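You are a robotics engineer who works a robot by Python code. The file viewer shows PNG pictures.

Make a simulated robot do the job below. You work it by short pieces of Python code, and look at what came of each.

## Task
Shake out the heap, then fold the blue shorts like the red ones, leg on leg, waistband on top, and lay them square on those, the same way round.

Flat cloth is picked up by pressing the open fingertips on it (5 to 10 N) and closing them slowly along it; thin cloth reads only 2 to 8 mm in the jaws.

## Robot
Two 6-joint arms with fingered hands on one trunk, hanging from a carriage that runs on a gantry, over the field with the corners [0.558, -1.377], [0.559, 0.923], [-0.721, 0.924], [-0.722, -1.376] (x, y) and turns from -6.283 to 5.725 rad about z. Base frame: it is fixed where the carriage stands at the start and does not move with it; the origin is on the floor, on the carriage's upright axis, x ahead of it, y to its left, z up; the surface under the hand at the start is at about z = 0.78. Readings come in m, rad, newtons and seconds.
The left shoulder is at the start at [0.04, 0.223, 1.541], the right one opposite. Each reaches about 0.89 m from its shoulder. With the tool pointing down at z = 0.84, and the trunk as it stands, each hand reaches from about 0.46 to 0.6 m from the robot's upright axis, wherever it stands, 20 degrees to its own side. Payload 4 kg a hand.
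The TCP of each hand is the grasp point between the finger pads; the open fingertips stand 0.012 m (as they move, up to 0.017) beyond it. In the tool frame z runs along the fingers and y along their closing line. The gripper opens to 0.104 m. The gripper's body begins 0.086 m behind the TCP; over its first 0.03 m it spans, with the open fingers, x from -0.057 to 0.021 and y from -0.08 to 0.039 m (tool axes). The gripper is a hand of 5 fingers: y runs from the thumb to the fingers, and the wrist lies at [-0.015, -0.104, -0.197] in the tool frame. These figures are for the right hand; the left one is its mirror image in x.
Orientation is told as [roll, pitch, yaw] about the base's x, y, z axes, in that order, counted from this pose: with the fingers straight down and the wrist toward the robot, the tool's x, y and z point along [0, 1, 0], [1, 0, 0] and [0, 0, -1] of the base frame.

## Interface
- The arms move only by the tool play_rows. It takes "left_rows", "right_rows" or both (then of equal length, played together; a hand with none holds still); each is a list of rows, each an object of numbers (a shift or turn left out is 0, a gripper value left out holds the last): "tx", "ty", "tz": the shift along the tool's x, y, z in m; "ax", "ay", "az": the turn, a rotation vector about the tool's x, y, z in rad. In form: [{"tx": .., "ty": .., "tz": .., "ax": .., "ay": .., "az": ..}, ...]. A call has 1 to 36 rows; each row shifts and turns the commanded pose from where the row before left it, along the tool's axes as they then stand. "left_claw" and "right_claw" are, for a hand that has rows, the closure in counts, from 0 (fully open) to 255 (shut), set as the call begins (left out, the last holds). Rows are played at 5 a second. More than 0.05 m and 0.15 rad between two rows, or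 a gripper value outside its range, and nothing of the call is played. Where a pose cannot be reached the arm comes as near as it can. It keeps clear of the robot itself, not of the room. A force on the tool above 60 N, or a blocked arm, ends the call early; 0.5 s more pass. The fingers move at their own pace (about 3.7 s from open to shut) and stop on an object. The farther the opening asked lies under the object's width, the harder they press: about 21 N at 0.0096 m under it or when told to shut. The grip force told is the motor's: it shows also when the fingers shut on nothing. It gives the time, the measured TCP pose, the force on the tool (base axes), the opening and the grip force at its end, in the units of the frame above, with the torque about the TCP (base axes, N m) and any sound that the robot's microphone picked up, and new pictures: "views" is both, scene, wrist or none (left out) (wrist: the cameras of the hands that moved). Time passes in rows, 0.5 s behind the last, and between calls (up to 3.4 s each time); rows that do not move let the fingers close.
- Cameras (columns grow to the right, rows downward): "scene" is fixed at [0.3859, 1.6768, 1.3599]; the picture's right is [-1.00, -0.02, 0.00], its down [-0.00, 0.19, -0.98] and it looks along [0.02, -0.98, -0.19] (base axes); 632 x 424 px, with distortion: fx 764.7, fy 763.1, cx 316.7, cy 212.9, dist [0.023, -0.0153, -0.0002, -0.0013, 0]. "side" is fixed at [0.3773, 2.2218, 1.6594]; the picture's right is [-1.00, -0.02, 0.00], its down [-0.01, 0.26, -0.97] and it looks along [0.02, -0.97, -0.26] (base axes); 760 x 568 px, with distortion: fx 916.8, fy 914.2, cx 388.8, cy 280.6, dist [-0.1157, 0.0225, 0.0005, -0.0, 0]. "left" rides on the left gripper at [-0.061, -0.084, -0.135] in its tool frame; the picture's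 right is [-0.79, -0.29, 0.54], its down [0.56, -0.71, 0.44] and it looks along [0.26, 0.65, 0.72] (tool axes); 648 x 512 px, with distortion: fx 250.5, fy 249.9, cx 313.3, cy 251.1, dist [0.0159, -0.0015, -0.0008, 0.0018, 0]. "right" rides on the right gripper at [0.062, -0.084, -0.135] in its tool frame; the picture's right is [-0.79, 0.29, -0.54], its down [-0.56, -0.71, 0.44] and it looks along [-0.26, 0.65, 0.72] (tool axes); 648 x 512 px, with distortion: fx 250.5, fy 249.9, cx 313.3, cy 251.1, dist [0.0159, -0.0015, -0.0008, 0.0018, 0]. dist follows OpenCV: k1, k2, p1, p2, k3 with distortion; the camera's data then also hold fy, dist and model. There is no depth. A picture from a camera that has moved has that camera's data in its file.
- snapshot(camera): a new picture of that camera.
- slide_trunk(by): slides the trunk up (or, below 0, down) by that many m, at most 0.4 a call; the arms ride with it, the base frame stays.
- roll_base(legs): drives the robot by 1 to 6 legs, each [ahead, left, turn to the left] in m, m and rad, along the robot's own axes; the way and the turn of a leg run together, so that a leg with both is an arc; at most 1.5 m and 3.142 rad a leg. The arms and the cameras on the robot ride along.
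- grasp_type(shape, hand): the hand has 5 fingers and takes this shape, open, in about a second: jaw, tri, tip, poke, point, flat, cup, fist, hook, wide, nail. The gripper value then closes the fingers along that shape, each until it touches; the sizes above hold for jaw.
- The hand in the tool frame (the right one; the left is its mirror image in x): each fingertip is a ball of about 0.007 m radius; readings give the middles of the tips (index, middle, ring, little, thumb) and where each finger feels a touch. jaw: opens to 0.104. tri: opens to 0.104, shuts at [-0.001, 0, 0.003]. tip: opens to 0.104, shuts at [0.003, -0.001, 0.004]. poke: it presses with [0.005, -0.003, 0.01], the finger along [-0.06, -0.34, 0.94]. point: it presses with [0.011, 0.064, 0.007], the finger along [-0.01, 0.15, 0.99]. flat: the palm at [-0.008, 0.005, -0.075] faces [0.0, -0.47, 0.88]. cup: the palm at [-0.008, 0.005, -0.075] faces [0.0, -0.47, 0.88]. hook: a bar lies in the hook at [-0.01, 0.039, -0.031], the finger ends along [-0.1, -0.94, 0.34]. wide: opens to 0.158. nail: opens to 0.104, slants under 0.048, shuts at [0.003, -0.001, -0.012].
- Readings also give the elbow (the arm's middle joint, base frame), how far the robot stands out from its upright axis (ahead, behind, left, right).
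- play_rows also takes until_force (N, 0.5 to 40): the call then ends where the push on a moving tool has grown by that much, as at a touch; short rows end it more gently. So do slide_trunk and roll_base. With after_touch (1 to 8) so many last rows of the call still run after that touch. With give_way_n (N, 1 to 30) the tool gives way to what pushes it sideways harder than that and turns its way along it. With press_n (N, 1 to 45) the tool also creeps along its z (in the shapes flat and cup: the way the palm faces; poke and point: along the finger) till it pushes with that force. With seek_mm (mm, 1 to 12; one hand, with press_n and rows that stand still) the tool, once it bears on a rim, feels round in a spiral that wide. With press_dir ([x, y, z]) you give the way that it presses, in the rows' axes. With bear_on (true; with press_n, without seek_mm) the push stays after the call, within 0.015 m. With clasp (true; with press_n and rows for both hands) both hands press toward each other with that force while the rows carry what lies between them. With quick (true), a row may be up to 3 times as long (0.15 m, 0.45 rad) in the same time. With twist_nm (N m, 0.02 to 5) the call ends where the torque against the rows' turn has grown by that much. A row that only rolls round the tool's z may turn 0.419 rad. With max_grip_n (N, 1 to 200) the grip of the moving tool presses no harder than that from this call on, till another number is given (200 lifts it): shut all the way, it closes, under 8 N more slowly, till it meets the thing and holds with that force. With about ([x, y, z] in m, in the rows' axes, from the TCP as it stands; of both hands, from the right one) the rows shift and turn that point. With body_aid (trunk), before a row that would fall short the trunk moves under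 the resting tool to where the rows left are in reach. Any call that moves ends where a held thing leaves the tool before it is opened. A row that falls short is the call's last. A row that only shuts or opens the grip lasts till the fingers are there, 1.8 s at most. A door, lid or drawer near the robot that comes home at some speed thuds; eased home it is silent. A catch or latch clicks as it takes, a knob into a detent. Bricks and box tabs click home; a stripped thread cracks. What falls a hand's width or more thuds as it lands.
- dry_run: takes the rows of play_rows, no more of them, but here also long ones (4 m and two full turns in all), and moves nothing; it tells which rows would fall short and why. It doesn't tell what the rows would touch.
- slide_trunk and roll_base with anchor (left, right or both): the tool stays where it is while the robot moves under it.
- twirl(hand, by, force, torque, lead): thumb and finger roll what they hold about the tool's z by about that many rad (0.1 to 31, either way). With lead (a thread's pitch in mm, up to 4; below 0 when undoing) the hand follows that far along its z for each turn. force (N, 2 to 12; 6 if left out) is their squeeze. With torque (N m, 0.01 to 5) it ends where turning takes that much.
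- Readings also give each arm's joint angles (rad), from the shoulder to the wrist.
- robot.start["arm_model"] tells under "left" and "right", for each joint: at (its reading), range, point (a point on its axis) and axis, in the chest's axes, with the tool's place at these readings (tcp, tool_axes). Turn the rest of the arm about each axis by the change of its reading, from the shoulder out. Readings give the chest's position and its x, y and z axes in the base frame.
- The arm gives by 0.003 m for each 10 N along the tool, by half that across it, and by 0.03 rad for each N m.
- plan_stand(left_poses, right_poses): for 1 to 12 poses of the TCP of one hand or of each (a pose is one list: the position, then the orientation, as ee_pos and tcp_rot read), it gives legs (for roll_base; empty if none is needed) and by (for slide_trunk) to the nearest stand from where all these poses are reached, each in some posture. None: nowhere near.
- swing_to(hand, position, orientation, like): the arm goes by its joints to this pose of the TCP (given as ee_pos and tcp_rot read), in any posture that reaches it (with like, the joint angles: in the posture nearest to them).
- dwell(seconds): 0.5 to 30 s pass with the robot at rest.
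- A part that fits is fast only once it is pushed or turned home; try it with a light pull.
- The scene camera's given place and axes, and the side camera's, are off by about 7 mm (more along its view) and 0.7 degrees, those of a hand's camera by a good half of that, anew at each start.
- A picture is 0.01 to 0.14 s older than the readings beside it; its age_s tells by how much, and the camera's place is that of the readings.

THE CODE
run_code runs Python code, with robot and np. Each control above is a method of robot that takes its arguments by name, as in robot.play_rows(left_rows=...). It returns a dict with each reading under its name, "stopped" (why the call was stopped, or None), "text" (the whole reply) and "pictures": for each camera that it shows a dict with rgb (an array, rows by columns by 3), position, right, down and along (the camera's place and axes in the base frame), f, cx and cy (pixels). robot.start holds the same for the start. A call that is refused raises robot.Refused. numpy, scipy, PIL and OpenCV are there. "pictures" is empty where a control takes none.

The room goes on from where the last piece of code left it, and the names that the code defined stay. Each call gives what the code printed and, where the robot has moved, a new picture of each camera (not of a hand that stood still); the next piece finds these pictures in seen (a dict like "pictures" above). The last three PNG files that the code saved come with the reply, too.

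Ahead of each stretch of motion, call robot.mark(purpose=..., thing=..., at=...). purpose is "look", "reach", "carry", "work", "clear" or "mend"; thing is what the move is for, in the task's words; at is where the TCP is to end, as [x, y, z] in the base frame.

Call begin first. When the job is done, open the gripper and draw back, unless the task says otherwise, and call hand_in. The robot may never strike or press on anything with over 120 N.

Request:
begin()

```text
The code runs in /workdir/runs/start0.
time_s: 0.0
left_ee_pos: [0.6199, -0.0554, 0.9738]
left_tcp_rot: [0.0, 0.0, 0.0]
left_wrist_force: [0.0, 0.0, 0.0]
left_ft_torque: [0.0, 0.0, 0.0]
left_finger_gap: 0.1035
left_grip_force: 0.0
left_shape: jaw
left_fingertips: [[-0.0113, 0.0571, 0.0036], [0.0104, 0.0594, 0.0038], [0.031, 0.0592, -0.0002], [0.0553, 0.0551, -0.0173], [-0.0003, -0.0594, 0.0022]]
left_joint angles: [0.679, -0.34, 0.0, 0.552, 2.574, 0.668, -2.667]
left_elbow: [0.267, 0.108, 1.307]
right_ee_pos: [0.3539, -0.5043, 1.0664]
right_tcp_rot: [0.0, 0.0, 0.0]
right_wrist_force: [0.0, 0.0, 0.0]
right_ft_torque: [0.0, 0.0, 0.0]
right_finger_gap: 0.1037
right_grip_force: 0.0
right_shape: jaw
right_fingertips: [[0.011, 0.0572, 0.0027], [-0.0094, 0.0591, 0.0037], [-0.0309, 0.059, -0.0001], [-0.0551, 0.0546, -0.018], [0.0, -0.059, 0.0024]]
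right_joint angles: [-0.73, 1.161, 0.0, 1.897, 0.431, -0.443, 0.759]
right_elbow: [-0.029, -0.538, 1.418]
trunk travel left (down, up): [-0.714, 0.086]
robot x, y, heading: [0.0025, 0.0008, -0.008]
stands out: [0.7, 0.1, 0.29, 0.61]
chest position: [0.0, -0.0, 1.5409]
chest axes: [[1.0, 0.0, 0.0], [0.0, 1.0, 0.0], [0.0, 0.0, 1.0]]
at 0 s; pictures: scene, right, left, side
```

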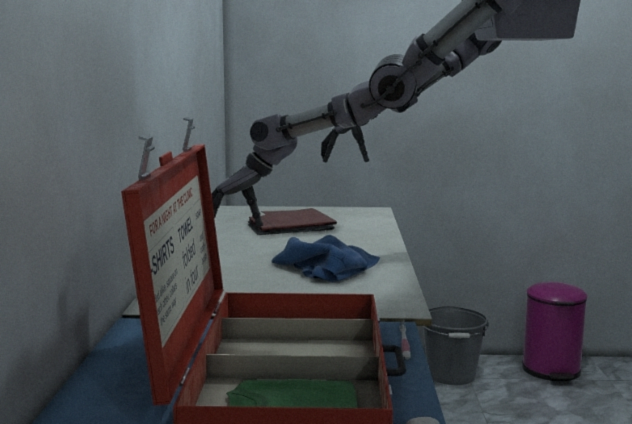

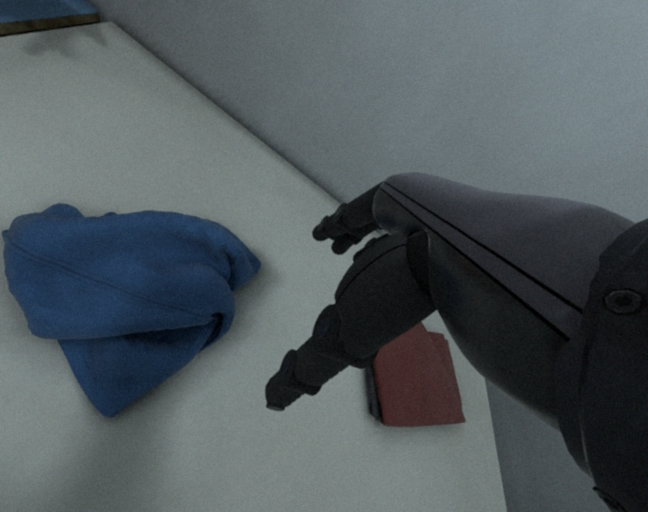

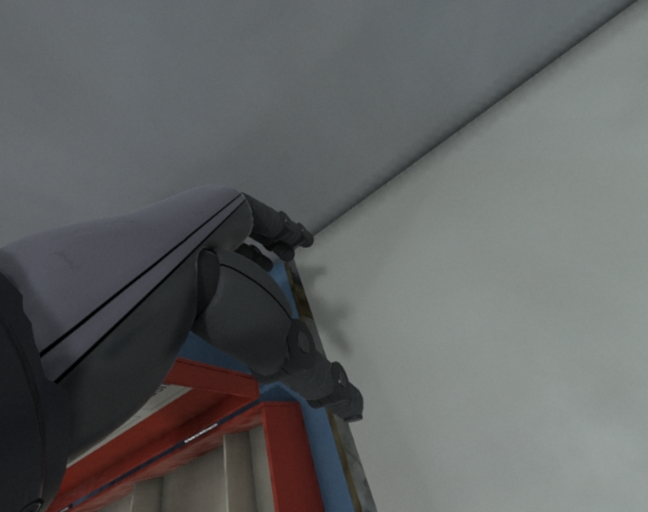

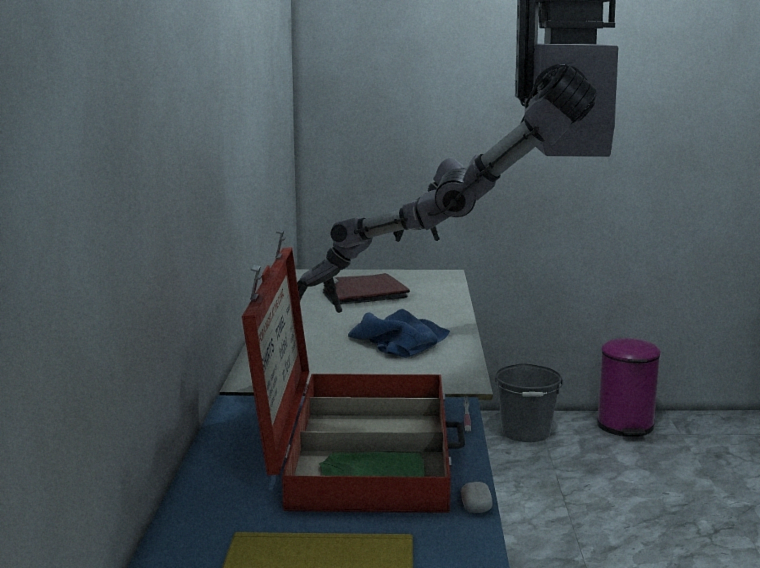

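```python
import cv2, json
from PIL import Image
print(robot.start.keys())
for k,v in robot.start.items():
    if k not in ('pictures','text'): print(k, v)
P=robot.start['pictures']
for c,p in P.items():
    print(c,{k:v for k,v in p.items() if k!='rgb'})
def crop(p,box,s,name,gain=1.6):
    im=p['rgb'][box[1]:box[3],box[0]:box[2]]
    im=cv2.resize(im,None,fx=s,fy=s,interpolation=cv2.INTER_CUBIC)
    im=np.clip(im.astype(float)*gain,0,255).astype(np.uint8)
    Image.fromarray(im).save(name)
crop(P['scene'],(200,180,440,330),5,'a.png')
crop(P['side'],(280,250,510,410),5,'b.png')
crop(P['right'],(0,150,520,480),2.3,'c.png')
```

```text
dict_keys(['stopped', 'text', 'time_s', 'left_ee_pos', 'left_tcp_rot', 'left_wrist_force', 'left_ft_torque', 'left_finger_gap', 'left_grip_force', 'left_shape', 'left_fingertips', 'left_joint angles', 'left_elbow', 'right_ee_pos', 'right_tcp_rot', 'right_wrist_force', 'right_ft_torque', 'right_finger_gap', 'right_grip_force', 'right_shape', 'right_fingertips', 'right_joint angles', 'right_elbow', 'trunk travel left (down, up)', 'robot x, y, heading', 'stands out', 'chest position', 'chest axes', 'pictures', 'arm_model'])
stopped None
time_s 0.0
left_ee_pos [0.6199, -0.0554, 0.9738]
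left_tcp_rot [0.0, 0.0, 0.0]
left_wrist_force [0.0, 0.0, 0.0]
left_ft_torque [0.0, 0.0, 0.0]
left_finger_gap 0.1035
left_grip_force 0.0
left_shape jaw
left_fingertips [[-0.0113, 0.0571, 0.0036], [0.0104, 0.0594, 0.0038], [0.031, 0.0592, -0.0002], [0.0553, 0.0551, -0.0173], [-0.0003, -0.0594, 0.0022]]
left_joint angles [0.679, -0.34, 0.0, 0.552, 2.574, 0.668, -2.667]
left_elbow [0.267, 0.108, 1.307]
right_ee_pos [0.3539, -0.5043, 1.0664]
right_tcp_rot [0.0, 0.0, 0.0]
right_wrist_force [0.0, 0.0, 0.0]
right_ft_torque [0.0, 0.0, 0.0]
right_finger_gap 0.1037
right_grip_force 0.0
right_shape jaw
right_fingertips [[0.011, 0.0572, 0.0027], [-0.0094, 0.0591, 0.0037], [-0.0309, 0.059, -0.0001], [-0.0551, 0.0546, -0.018], [0.0, -0.059, 0.0024]]
right_joint angles [-0.73, 1.161, 0.0, 1.897, 0.431, -0.443, 0.759]
right_elbow [-0.029, -0.538, 1.418]
trunk travel left (down, up) [-0.714, 0.086]
robot x, y, heading [0.0025, 0.0008, -0.008]
stands out [0.7, 0.1, 0.29, 0.61]
chest position [0.0, -0.0, 1.5409]
chest axes [[1.0, 0.0, 0.0], [0.0, 1.0, 0.0], [0.0, 0.0, 1.0]]
arm_model {'left': {'at': [0.67893, -0.33982, 0.0, 0.55222, 2.57436, 0.66846, -2.66651], 'range': [[-1.15192, 2.96706], [-0.40143, 2.56563], [0.0, 0.0], [0.03491, 2.51327], [-2.86234, 2.86234], [-2.00713, 2.00713], [-3.00197, 3.00197]], 'point': [[0.04, 0.1524, 0.0], [0.04, 0.223, 0.0], [0.1011, 0.1886, -0.0757], [0.2673, 0.1083, -0.2335], [0.3468, 0.0749, -0.2905], [0.5155, -0.0403, -0.3698], [0.5486, -0.0403, -0.4137]], 'axis': [[0.0, -1.0, 0.0], [0.7783, 0.0, 0.6279], [0.0, 0.0, 0.0], [-0.2093, -0.9428, 0.2595], [-0.9122, 0.2838, 0.2954], [0.3657, 0.8891, 0.2752], [-0.6015, 0.0002, 0.7988]], 'slides': [False, False, False, False, False, False, False], 'tcp': [0.6199, -0.0554, -0.5671], 'tool_axes': [[0.0004, 1.0, 0.0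], [1.0, -0.0004, -0.0004], [-0.0004, 0.0, -1.0]]}, 'right': {'at': [-0.72902, 1.15977, 0.0, 1.8977, 0.43057, -0.44262, 0.75887], 'range': [[-1.15192, 2.96706], [-0.40143, 2.56563], [0.0, 0.0], [0.03491, 2.51327], [-2.86234, 2.86234], [-2.00713, 2.00713], [-3.00197, 3.00197]], 'point': [[0.04, -0.1523, 0.0], [0.04, -0.223, 0.0], [0.0125, -0.3176, -0.0307], [-0.029, -0.5385, -0.1227], [0.0489, -0.5356, -0.1906], [0.2496, -0.5192, -0.2771], [0.2826, -0.5192, -0.321]], 'axis': [[0.0, -1.0, 0.0], [-0.7458, 0.0, 0.6662], [0.0, 0.0, 0.0], [0.6107, -0.3995, 0.6837], [0.7918, 0.2944, -0.5352], [0.5497, -0.7254, 0.4142], [0.6014, -0.0005, -0.799]], 'slides': [False, False, False, False, False, False, False], 'tcp': [0.3539, -0.5043, -0.4744], 'tool_axes': [[0.0001, 1.0, -0.0006], [1.0, -0.0001, -0.0006], [-0.0006, -0.0006, -1.0]]}}
scene {'position': array([0.3859, 1.6768, 1.3599]), 'right': array([-0.9998, -0.0213,  0.    ]), 'down': array([-0.0041,  0.1946, -0.9809]), 'along': array([ 0.0209, -0.9807, -0.1946]), 'f': 764.7, 'cx': 316.7, 'cy': 212.9, 'fy': 763.1, 'dist': array([ 0.023 , -0.0153, -0.0002, -0.0013,  0.    ]), 'model': 'radial', 'age_s': 0.043}
right {'position': array([ 0.2712, -0.4435,  1.2021]), 'right': array([ 0.2874, -0.7887,  0.5434]), 'down': array([-0.706 , -0.5579, -0.4362]), 'along': array([ 0.6473, -0.2583, -0.7171]), 'f': 250.5, 'cx': 313.3, 'cy': 251.1, 'fy': 249.9, 'dist': array([ 0.0159, -0.0015, -0.0008,  0.0018,  0.    ]), 'model': 'radial', 'age_s': 0.046}
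left {'position': array([ 0.5355, -0.1163,  1.1092]), 'right': array([-0.289 , -0.7882, -0.5433]), 'down': array([-0.7048,  0.5592, -0.4366]), 'along': array([ 0.6479,  0.2567, -0.7171]), 'f': 250.5, 'cx': 313.3, 'cy': 251.1, 'fy': 249.9, 'dist': array([ 0.0159, -0.0015, -0.0008,  0.0018,  0.    ]), 'model': 'radial', 'age_s': 0.033}
side {'position': array([0.3773, 2.2218, 1.6594]), 'right': array([-0.9998, -0.0192,  0.    ]), 'down': array([-0.005 ,  0.2606, -0.9654]), 'along': array([ 0.0185, -0.9652, -0.2607]), 'f': 916.8, 'cx': 388.8, 'cy': 280.6, 'fy': 914.2, 'dist': array([-0.1157,  0.0225,  0.0005, -0.    ,  0.    ]), 'model': 'radial', 'age_s': 0.052}
at 0 s; pictures: a.png, b.png, c.png
```

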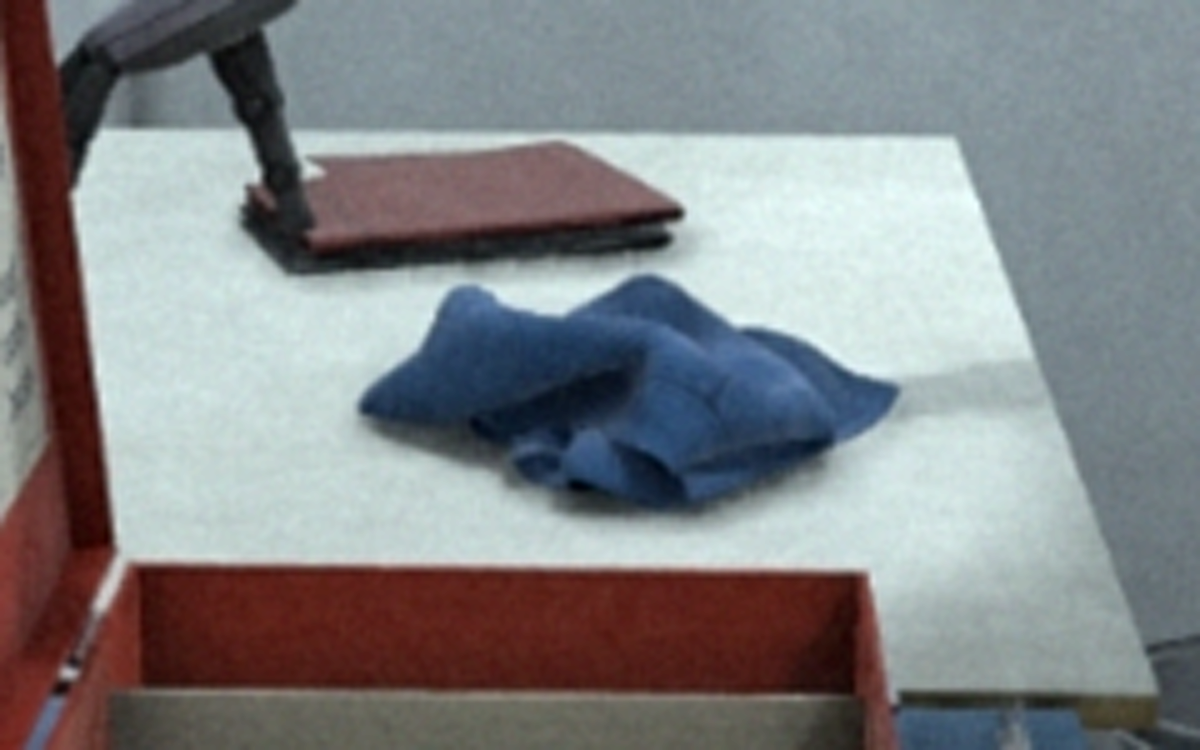

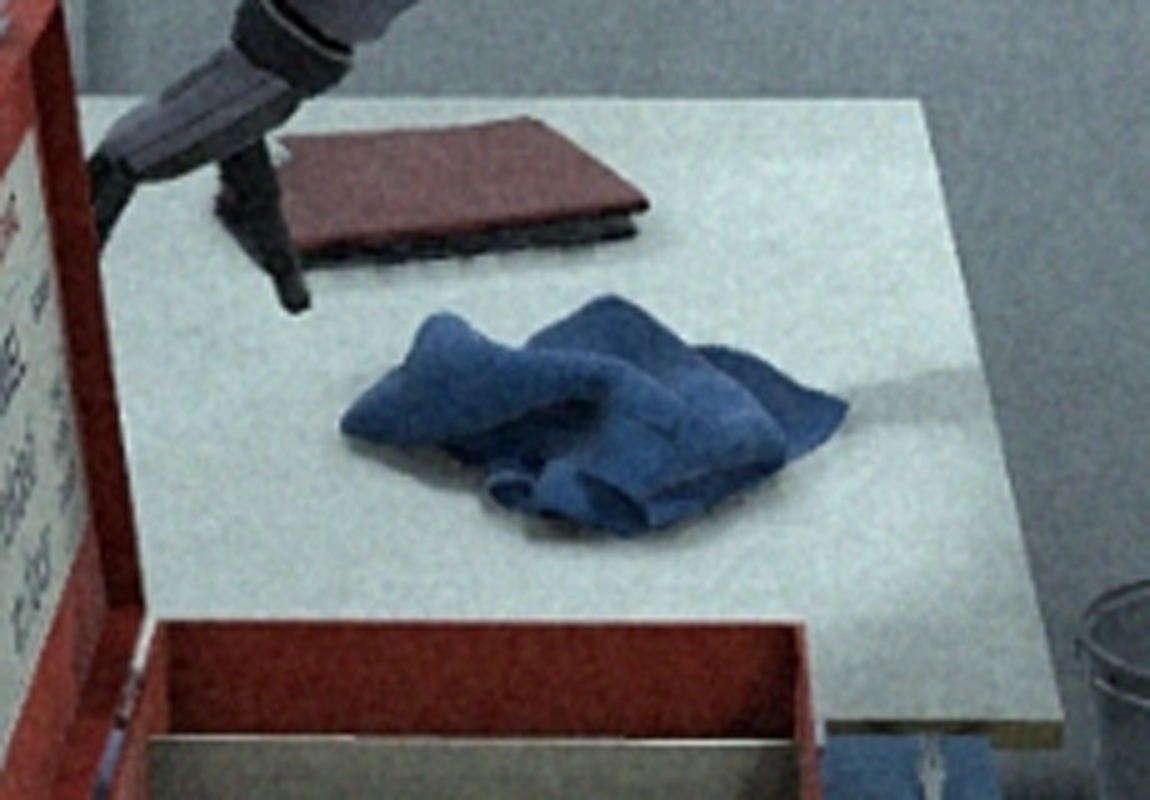

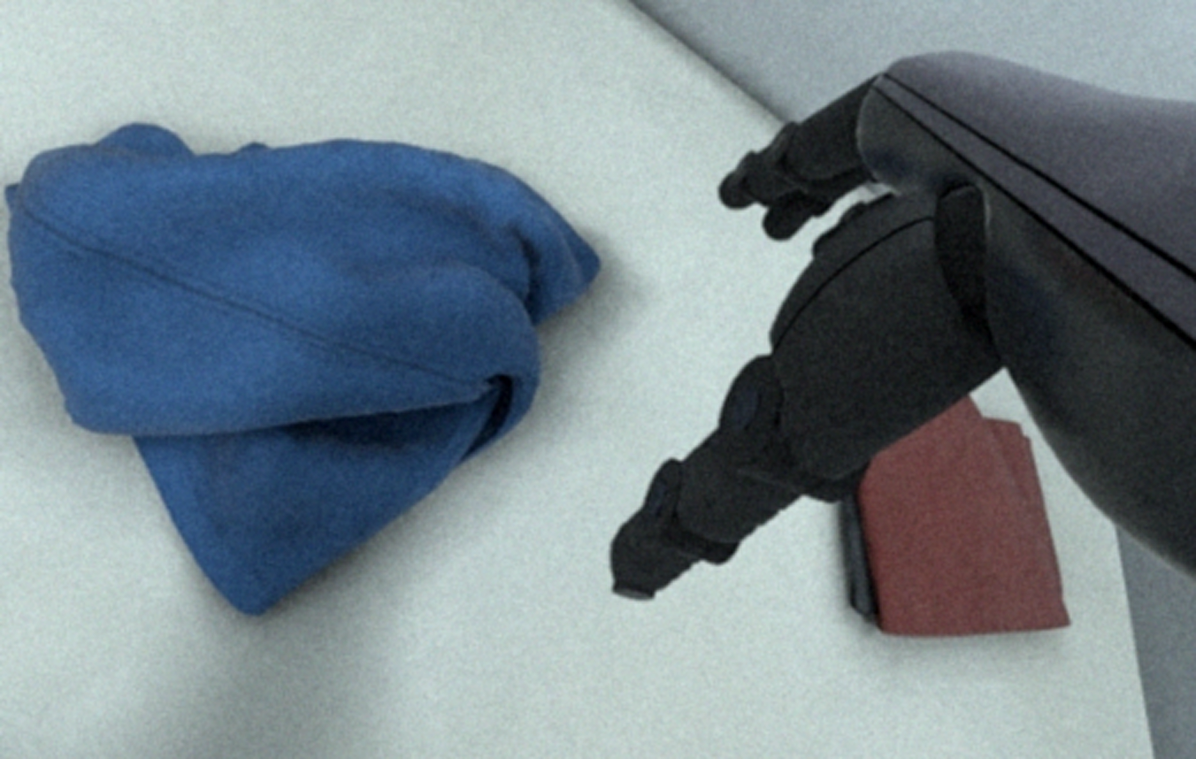

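```python
def snap(c,n=6):
    ps=[robot.snapshot(camera=c) for _ in range(n)]
    ps=[p['pictures'][c] if 'pictures' in p else p for p in ps]
    p=dict(ps[-1]); p['rgb']=np.mean([q['rgb'].astype(float) for q in ps],0)
    return p
def KD(p):
    return np.array([[p['f'],0,p['cx']],[0,p['fy'],p['cy']],[0,0,1.]]),np.array(p['dist'],float)
def RC(p): return np.array([p['right'],p['down'],p['along']],float)
def proj(p,X):
    X=np.asarray(X,float); sh=X.shape[:-1]
    c=(X.reshape(-1,3)-p['position'])@RC(p).T
    z=c[:,2]; x=c[:,0]/z; y=c[:,1]/z
    k1,k2,p1,p2,k3=p['dist']; r2=x*x+y*y
    k=1+k1*r2+k2*r2**2+k3*r2**3
    xd=x*k+2*p1*x*y+p2*(r2+2*x*x); yd=y*k+p1*(r2+2*y*y)+2*p2*x*y
    u=np.stack([p['f']*xd+p['cx'],p['fy']*yd+p['cy']],-1)
    u[(z<=0.01)|(r2>5)]=-1000
    return u.reshape(sh+(2,))
def ray(p,u,v):
    K,D=KD(p); q=cv2.undistortPoints(np.array([[[u,v]]],float),K,D)[0,0]
    d=RC(p).T@np.array([q[0],q[1],1]); return d/np.linalg.norm(d)
def hit(p,u,v,z=0.78):
    d=ray(p,u,v); return p['position']+d*(z-p['position'][2])/d[2]
def tri(obs):
    A=np.zeros((3,3));b=np.zeros(3)
    for p,u,v in obs:
        d=ray(p,u,v);M=np.eye(3)-np.outer(d,d);A+=M;b+=M@p['position']
    X=np.linalg.solve(A,b)
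    return X,[np.round(proj(p,X)-[u,v],1) for p,u,v in obs]
def top(p,name,xr=(0.1,0.9),yr=(-1.3,0.1),z=0.78,res=0.001,gain=1.7,step=0.05,pts=()):
    # picture: up = +x, left = +y
    xs=np.arange(xr[1],xr[0],-res); ys=np.arange(yr[1],yr[0],-res)
    X,Y=np.meshgrid(xs,ys,indexing='ij')
    u=proj(p,np.stack([X,Y,np.full_like(X,z)],-1)).astype(np.float32)
    im=cv2.remap(p['rgb'].astype(np.float32),u[...,0],u[...,1],cv2.INTER_CUBIC)
    im=np.clip(im*gain,0,255).astype(np.uint8)
    ov=im.copy()
    for x in np.arange(np.ceil(xr[0]/step)*step,xr[1],step):
        r=int(round((xr[1]-x)/res)); cv2.line(ov,(0,r),(im.shape[1],r),(255,255,0),1)
    for y in np.arange(np.ceil(yr[0]/step)*step,yr[1],step):
        c=int(round((yr[1]-y)/res)); cv2.line(ov,(c,0),(c,im.shape[0]),(255,255,0),1)
    im=cv2.addWeighted(ov,0.2,im,0.8,0)
    for x in np.arange(np.ceil(xr[0]/step)*step,xr[1],step):
        r=int(round((xr[1]-x)/res)); cv2.putText(im,'%.2f'%x,(2,r+4),0,0.4,(255,0,0),1)
    for y in np.arange(np.ceil(yr[0]/step)*step,yr[1],step):
        c=int(round((yr[1]-y)/res)); cv2.putText(im,'%.2f'%y,(c-18,12),0,0.4,(255,0,0),1)
    for q in pts:
        cv2.circle(im,(int(round((yr[1]-q[1])/res)),int(round((xr[1]-q[0])/res))),4,(0,255,0),1)
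    if name: Image.fromarray(im).save(name)
    return im
def crop(p,box,s,name,gain=1.6,gam=1.0):
    im=p['rgb'][box[1]:box[3],box[0]:box[2]].astype(np.float32)
    im=cv2.resize(im,None,fx=s,fy=s,interpolation=cv2.INTER_CUBIC)
    im=(255*np.clip(im*gain/255,0,1)**gam).astype(np.uint8)
    if name: Image.fromarray(im).save(name)
    return im
S0={c:snap(c,10) for c in ['scene','side','left','right']}
top(S0['right'],'a.png'); top(S0['side'],'b.png'); top(S0['scene'],'c.png')
```

```text
at 0 s; pictures: a.png, b.png, c.png
```

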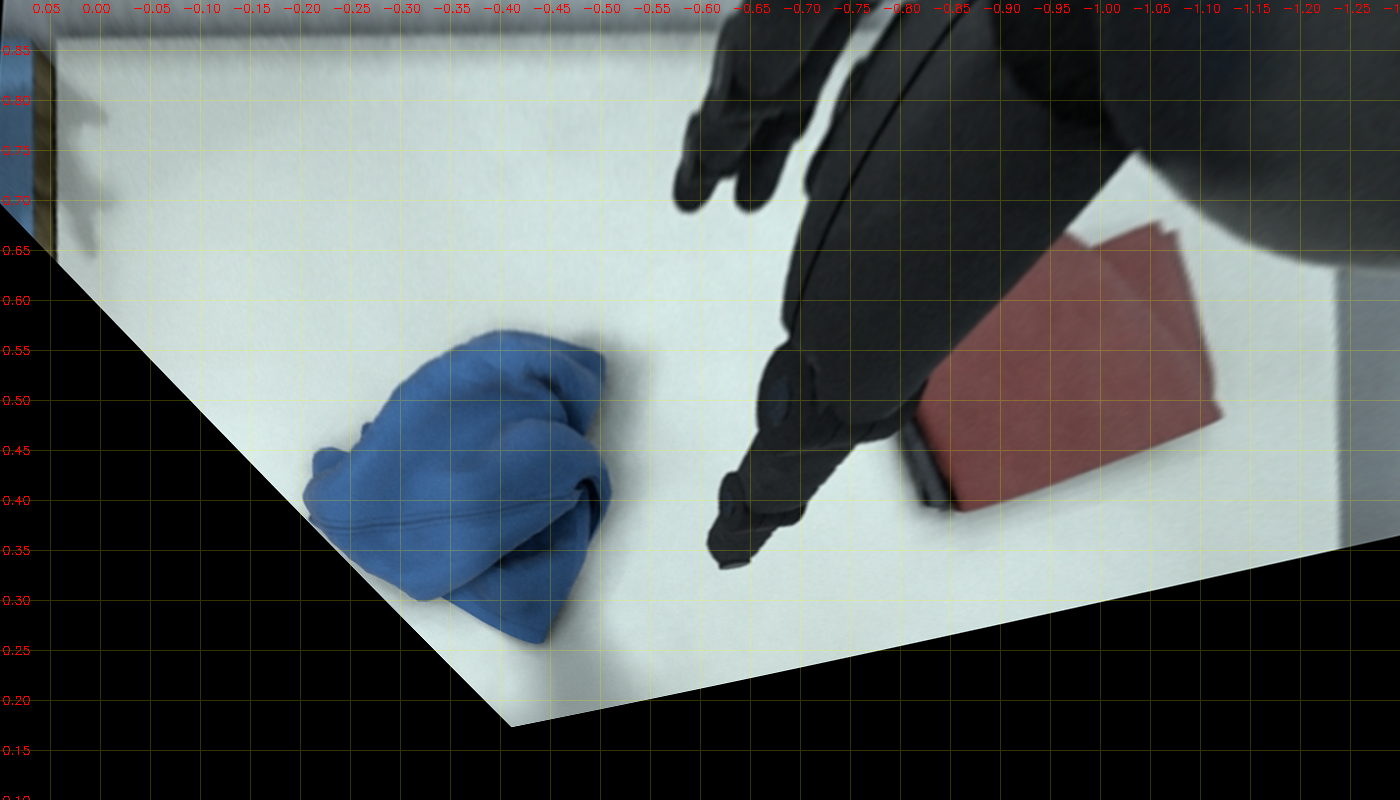

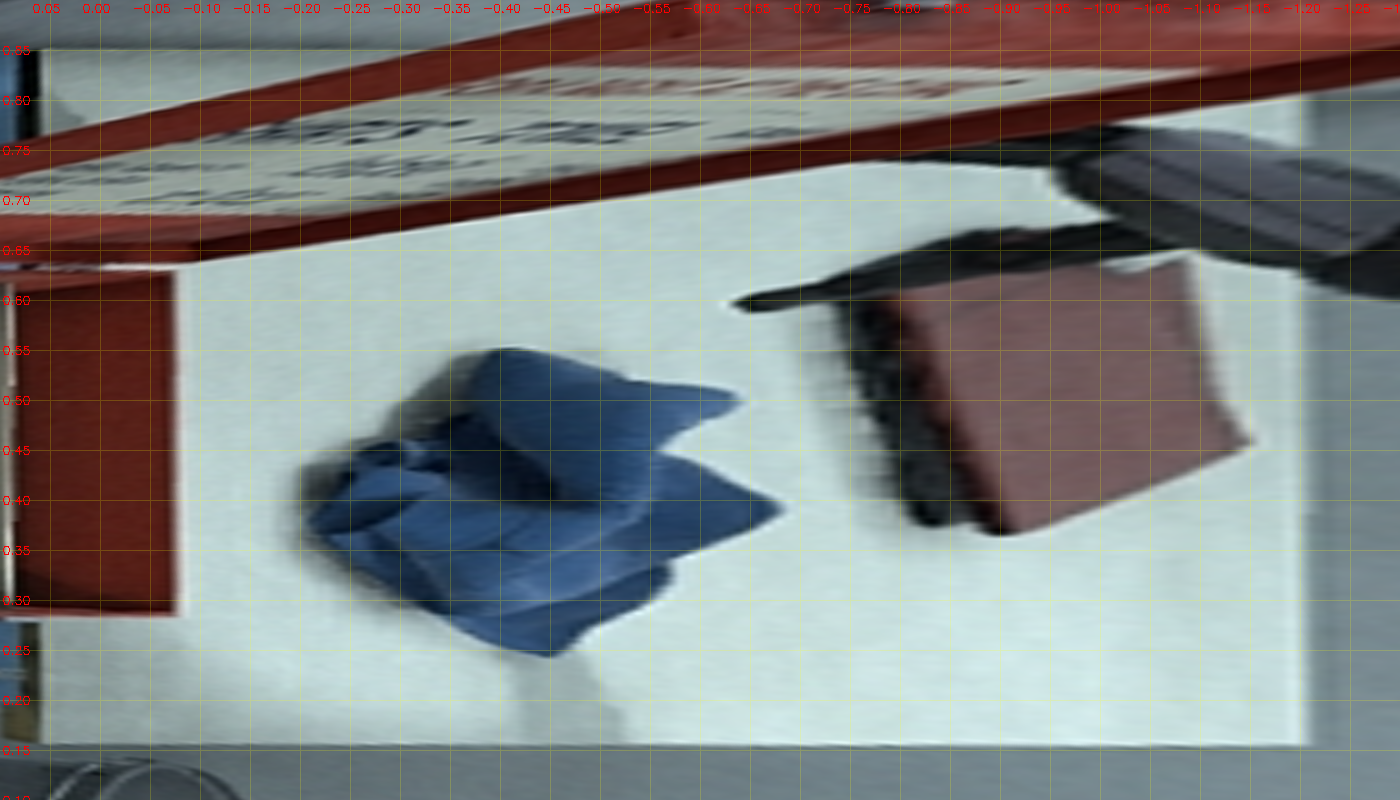

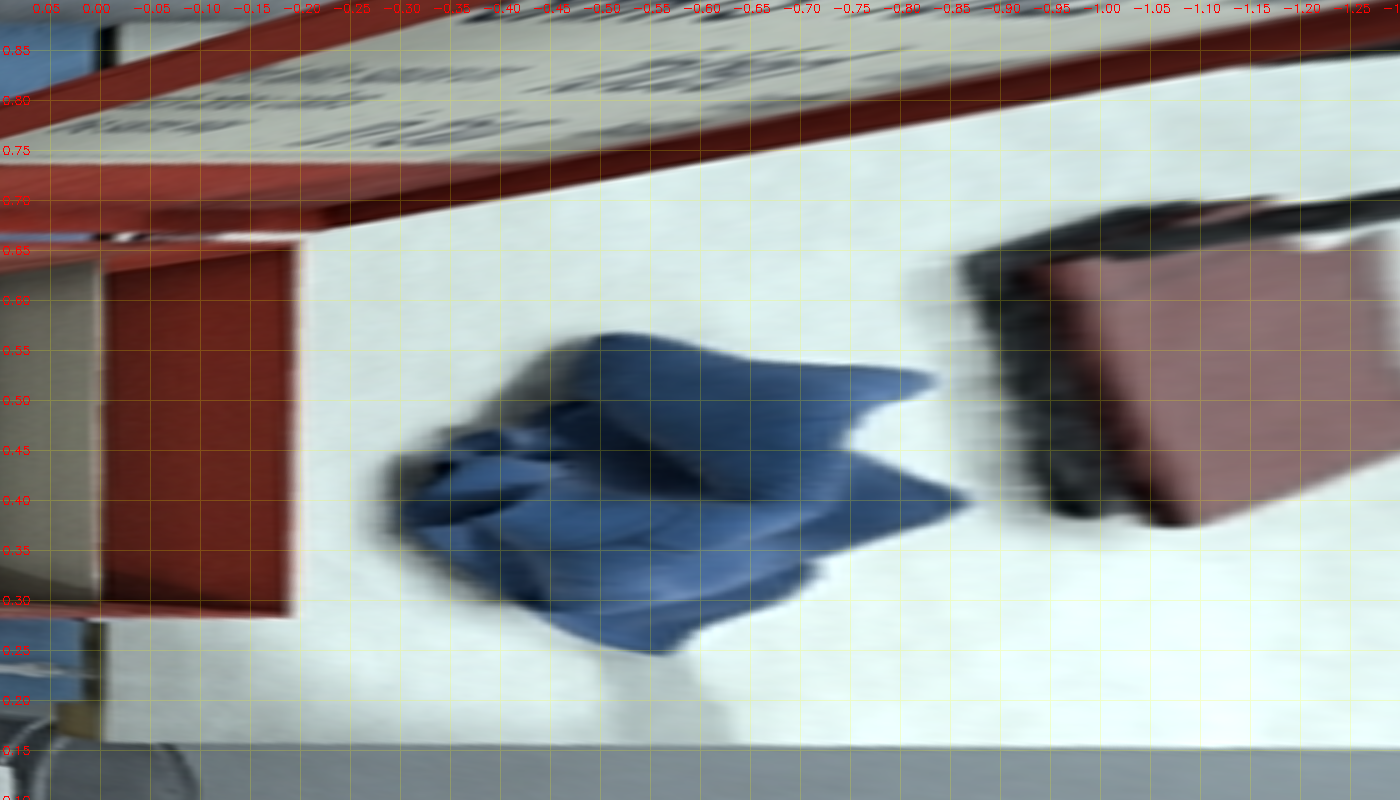

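```python
crop(S0['right'],(0,190,280,430),4.5,'a.png',gain=2.6)
a=crop(S0['side'],(340,295,460,365),10,None,gain=2.6)
b=crop(S0['scene'],(265,225,385,290),10,None,gain=2.3)
Image.fromarray(np.vstack([a,b])).save('b.png')
crop(S0['right'],(340,300,490,440),7,'c.png',gain=2.6)
```

```text
at 0 s; pictures: a.png, b.png, c.png
```

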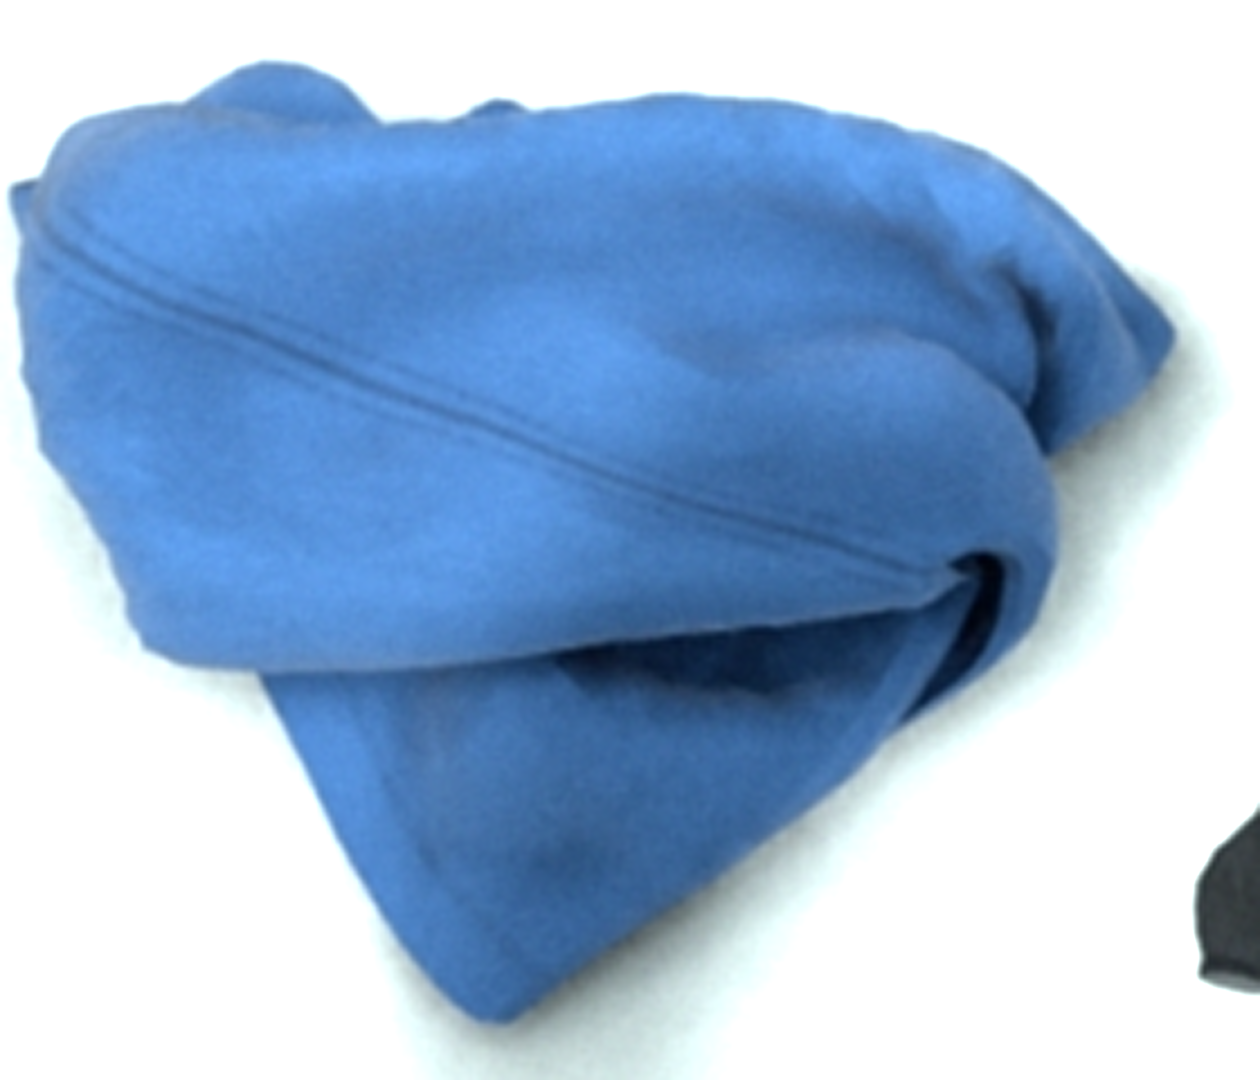

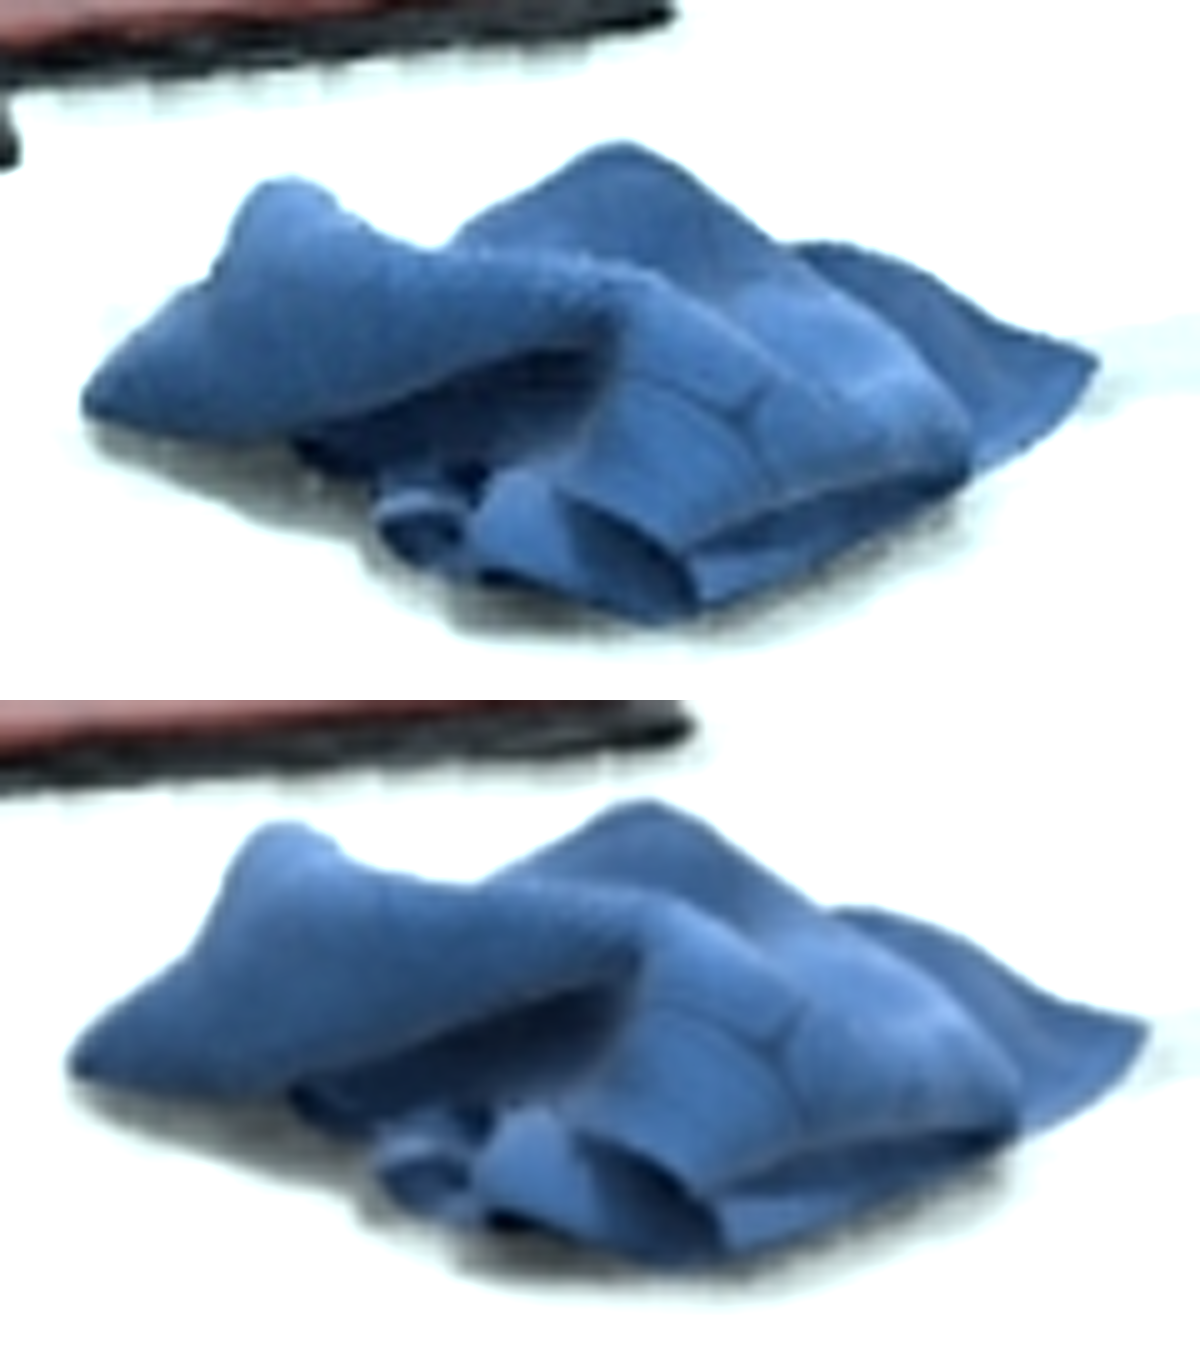

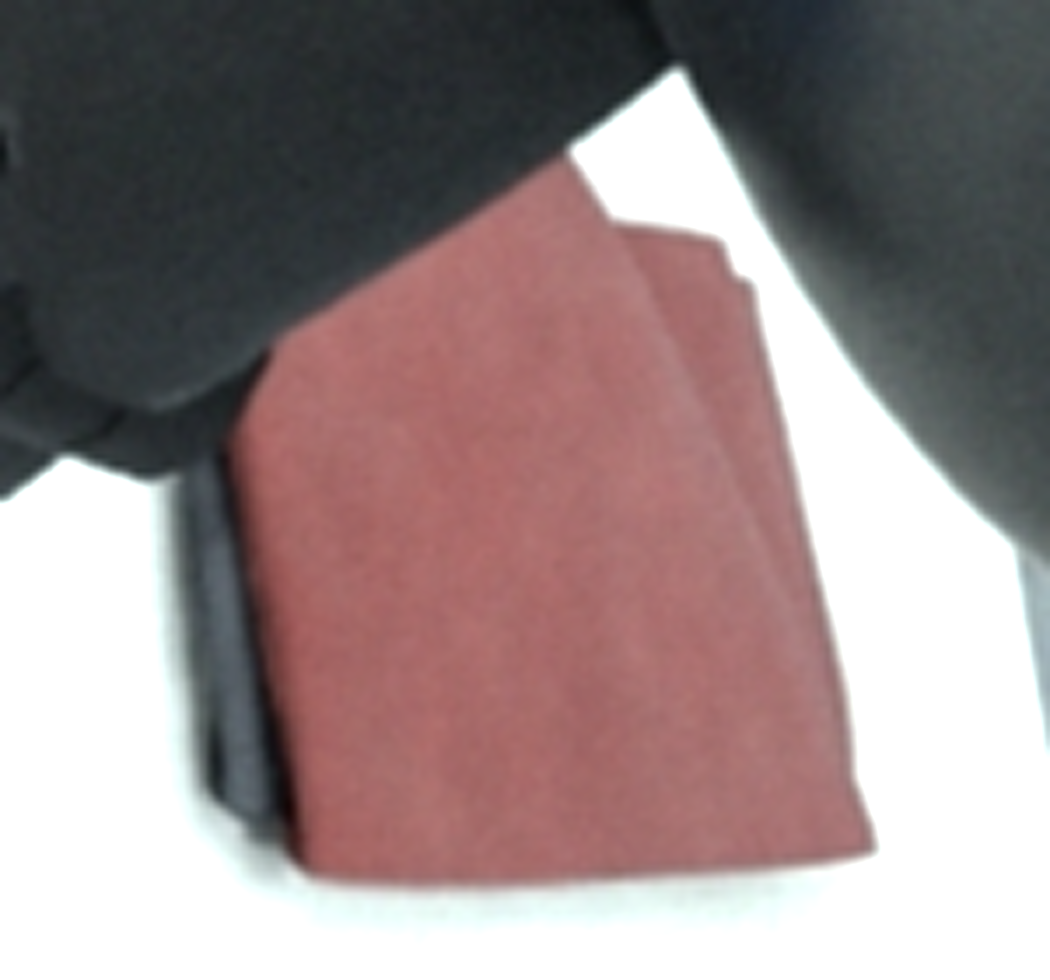

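```python
from scipy.spatial.transform import Rotation as Rot, Slerp
from scipy.optimize import least_squares
R0=np.array([[0,1,0],[1,0,0],[0,0,-1.]])
def Rof(rpy): return Rot.from_euler('xyz',rpy).as_matrix()@R0
def rpyof(R): return Rot.from_matrix(R@R0.T).as_euler('xyz')
AM=robot.start['arm_model']
ST=dict(robot.start)
def upd(r):
    for k,v in r.items():
        if k not in('pictures',): ST[k]=v
    return r
def rodr(a,t):
    K=np.array([[0,-a[2],a[1]],[a[2],0,-a[0]],[-a[1],a[0],0]])
    return np.eye(3)+np.sin(t)*K+(1-np.cos(t))*K@K
def fk(h,q,allp=False):
    m=AM[h];R=np.eye(3);t=np.zeros(3);pts=[]
    for i in range(7):
        p=np.array(m['point'][i]);pts.append(R@p+t)
        if i==2: continue
        a=np.array(m['axis'][i]);a=a/np.linalg.norm(a)
        Ri=rodr(a,q[i]-m['at'][i])
        t=R@(p-Ri@p)+t;R=R@Ri
    P=R@np.array(m['tcp'])+t;RR=R@np.array(m['tool_axes']).T
    return (P,RR,pts) if allp else (P,RR)
IDX=[0,1,3,4,5,6]
def chest(base=None):
    if base is None: return np.array(ST['chest position']),np.array(ST['chest axes']).T
    return np.array([base[0],base[1],base[3] if len(base)>3 else 1.5409]),Rot.from_euler('z',base[2]).as_matrix()
def ik(h,pos,R,q0=None,base=None):
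    c,Rc=chest(base)
    if np.shape(R)==(3,): R=Rof(R)
    p=Rc.T@(np.array(pos)-c);Rt=Rc.T@R
    q0=np.array(ST[h+'_joint angles'] if q0 is None else q0,float)
    rg=np.array(AM[h]['range'])[IDX]
    def f(x):
        q=np.zeros(7);q[IDX]=x;P,RR=fk(h,q)
        return np.r_[P-p,0.3*Rot.from_matrix(RR@Rt.T).as_rotvec()]
    s=least_squares(f,np.clip(q0[IDX],rg[:,0]+1e-3,rg[:,1]-1e-3),bounds=(rg[:,0],rg[:,1]),max_nfev=60)
    q=np.zeros(7);q[IDX]=s.x
    return q,np.linalg.norm(s.fun),np.min(np.minimum(s.x-rg[:,0],rg[:,1]-s.x))
for h in ['left','right']:
    print(fk(h,ST[h+'_joint angles']))
# reach map for the right hand, base at origin
for z in [0.79,1.0,1.25]:
  for yaw in [0,0.5,1.0,1.57]:
    print('z',z,'yaw',yaw)
    for x in [0.7,0.6,0.5,0.4,0.3,0.2,0.1]:
        s=''
        for y in [0.2,0.1,0,-0.1,-0.2,-0.3,-0.4,-0.5]:
            q,e,mg=ik('right',[x,y,z],[0,0,yaw],q0=[0,0.5,0,1.3,0.4,-0.4,0.5],base=[0,0,0])
            s+=' %5s'%('%.2f'%mg if e<0.002 else '.')
        print('  x',x,s)
```

```text
(array([ 0.61991697, -0.05551709, -0.56707515]), array([[ 1.19444594e-03,  9.99999446e-01, -2.59601393e-05],
       [ 9.99999301e-01, -1.19443658e-03,  3.61071519e-04],
       [ 3.61200254e-04, -2.63914016e-05, -1.00000001e+00]]))
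(array([ 0.35350454, -0.50483822, -0.47462923]), array([[ 2.48463492e-04,  9.99997597e-01, -2.26136003e-03],
       [ 9.99998648e-01, -2.52027558e-04, -1.73516294e-03],
       [-1.73566888e-03, -2.26098566e-03, -9.99996298e-01]]))
z 0.79 yaw 0
  x 0.7      .     .     .     .     .     .     .     .
  x 0.6      .     .     .     .     .     .     .     .
  x 0.5      .     .     .     .     .  0.17     .     .
  x 0.4      .     .  0.10  0.20  0.28  0.46  0.64     .
  x 0.3      .     .  0.07  0.19  0.27  0.46  0.67  0.86
  x 0.2      .     .  0.06  0.26     .  0.47  0.67  0.77
  x 0.1      .     .     .     .     .  0.45  0.47  0.40
z 0.79 yaw 0.5
  x 0.7      .     .     .     .     .     .     .     .
  x 0.6      .     .     .     .     .     .     .     .
  x 0.5      .     .     .     .     .     .     .     .
  x 0.4      .     .  0.03  0.19  0.38  0.57  0.56     .
  x 0.3      .     .     .  0.16  0.38  0.60  0.80     .
  x 0.2      .     .     .  0.15  0.38  0.63  0.74  0.73
  x 0.1      .     .     .  0.16  0.41  0.48  0.55  0.68
z 0.79 yaw 1.0
  x 0.7      .     .     .     .     .     .     .     .
  x 0.6      .     .     .     .     .     .     .     .
  x 0.5      .     .     .     .     .     .     .     .
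  x 0.4      .     .  0.11  0.27  0.45  0.59     .     .
  x 0.3      .     .  0.06  0.25  0.46  0.66  0.75     .
  x 0.2      .     .  0.02  0.23  0.47  0.70  0.89     .
  x 0.1      .     .  0.01  0.23  0.49  0.56  0.66  0.34
z 0.79 yaw 1.57
  x 0.7      .     .     .     .     .     .     .     .
  x 0.6      .     .     .     .     .     .     .     .
  x 0.5      .     .     .     .     .     .     .     .
  x 0.4      .     .     .     .     .     .     .     .
  x 0.3      .     .  0.10  0.27  0.47  0.65     .     .
  x 0.2      .     .  0.05  0.26  0.48  0.69  0.75     .
  x 0.1      .     .  0.03  0.25  0.49  0.69  0.72     .
z 1.0 yaw 0
  x 0.7      .     .     .     .  0.29  0.17     .     .
  x 0.6      .     .     .  0.07  0.26  0.46  0.66  0.78
  x 0.5      .     .     .     .  0.21  0.48  0.75  0.95
  x 0.4      .     .     .     .  0.15  0.51  0.69  0.85
  x 0.3      .     .     .     .  0.08  0.42  0.51  0.43
  x 0.2      .     .     .     .  0.02  0.28  0.16     .
  x 0.1      .     .     .     .  0.02     .     .     .
z 1.0 yaw 0.5
  x 0.7      .     .     .     .     .     .     .     .
  x 0.6      .     .     .  0.16  0.36  0.57  0.74     .
  x 0.5      .     .     .  0.08  0.35  0.62  0.86  0.98
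  x 0.4      .     .     .     .  0.33  0.61  0.74  0.96
  x 0.3      .     .     .     .  0.31  0.41  0.52  0.48
  x 0.2      .     .     .     .  0.24  0.27  0.12  0.06
  x 0.1      .     .     .     .  0.05     .     .     .
z 1.0 yaw 1.0
  x 0.7      .     .     .     .     .     .     .     .
  x 0.6      .     .  0.08  0.25  0.44  0.62     .     .
  x 0.5      .     .     .  0.20  0.45  0.66  0.68  0.66
  x 0.4      .     .     .  0.13  0.47  0.72  0.82  0.78
  x 0.3      .     .     .  0.04  0.41  0.47  0.64  0.72
  x 0.2      .     .     .     .  0.24  0.32  0.19  0.23
  x 0.1      .     .     .     .  0.14  0.00     .     .
z 1.0 yaw 1.57
  x 0.7      .     .     .     .     .     .     .     .
  x 0.6      .     .     .     .     .     .     .     .
  x 0.5      .     .  0.06  0.26  0.35  0.35  0.37     .
  x 0.4      .     .     .  0.20  0.28  0.35  0.38  0.33
  x 0.3      .     .     .  0.13  0.31  0.49  0.61  0.55
  x 0.2      .     .     .  0.05  0.31  0.39  0.47  0.53
  x 0.1      .     .     .  0.00  0.19  0.17     .  0.01
z 1.25 yaw 0
  x 0.7      .     .     .  0.05  0.25  0.46  0.64  0.76
  x 0.6      .     .     .     .  0.18  0.36  0.44  0.57
  x 0.5      .     .     .     .  0.07  0.20  0.42  0.59
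  x 0.4      .     .     .     .     .  0.02     .     .
  x 0.3      .     .     .     .     .     .     .     .
  x 0.2      .     .     .     .     .     .     .     .
  x 0.1      .     .     .     .     .     .     .     .
z 1.25 yaw 0.5
  x 0.7      .     .     .  0.16  0.36  0.52  0.58     .
  x 0.6      .     .     .  0.05  0.28  0.32  0.42  0.49
  x 0.5      .     .     .     .  0.10  0.28  0.52  0.76
  x 0.4      .     .     .     .     .  0.04     .     .
  x 0.3      .     .     .     .     .     .     .     .
  x 0.2      .     .     .     .     .     .     .     .
  x 0.1      .     .     .     .     .     .     .     .
z 1.25 yaw 1.0
  x 0.7      .     .  0.09  0.25  0.42  0.43     .     .
  x 0.6      .     .     .  0.18  0.16  0.20  0.24  0.27
  x 0.5      .     .     .     .  0.02  0.23  0.39  0.38
  x 0.4      .     .     .     .  0.00  0.18     .     .
  x 0.3      .     .     .     .     .     .     .     .
  x 0.2      .     .     .     .     .     .     .     .
  x 0.1      .     .     .     .     .     .     .     .
z 1.25 yaw 1.57
  x 0.7      .     .     .     .     .     .     .     .
  x 0.6      .     .  0.06  0.01     .     .  0.00     .
  x 0.5      .     .     .     .     .     .     .     .
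  x 0.4      .     .     .     .     .  0.20  0.36  0.26
  x 0.3      .     .     .     .     .     .     .     .
  x 0.2      .     .     .     .     .     .     .     .
  x 0.1      .     .     .     .     .     .     .     .
at 0 s; pictures: none, as the robot has not moved
```

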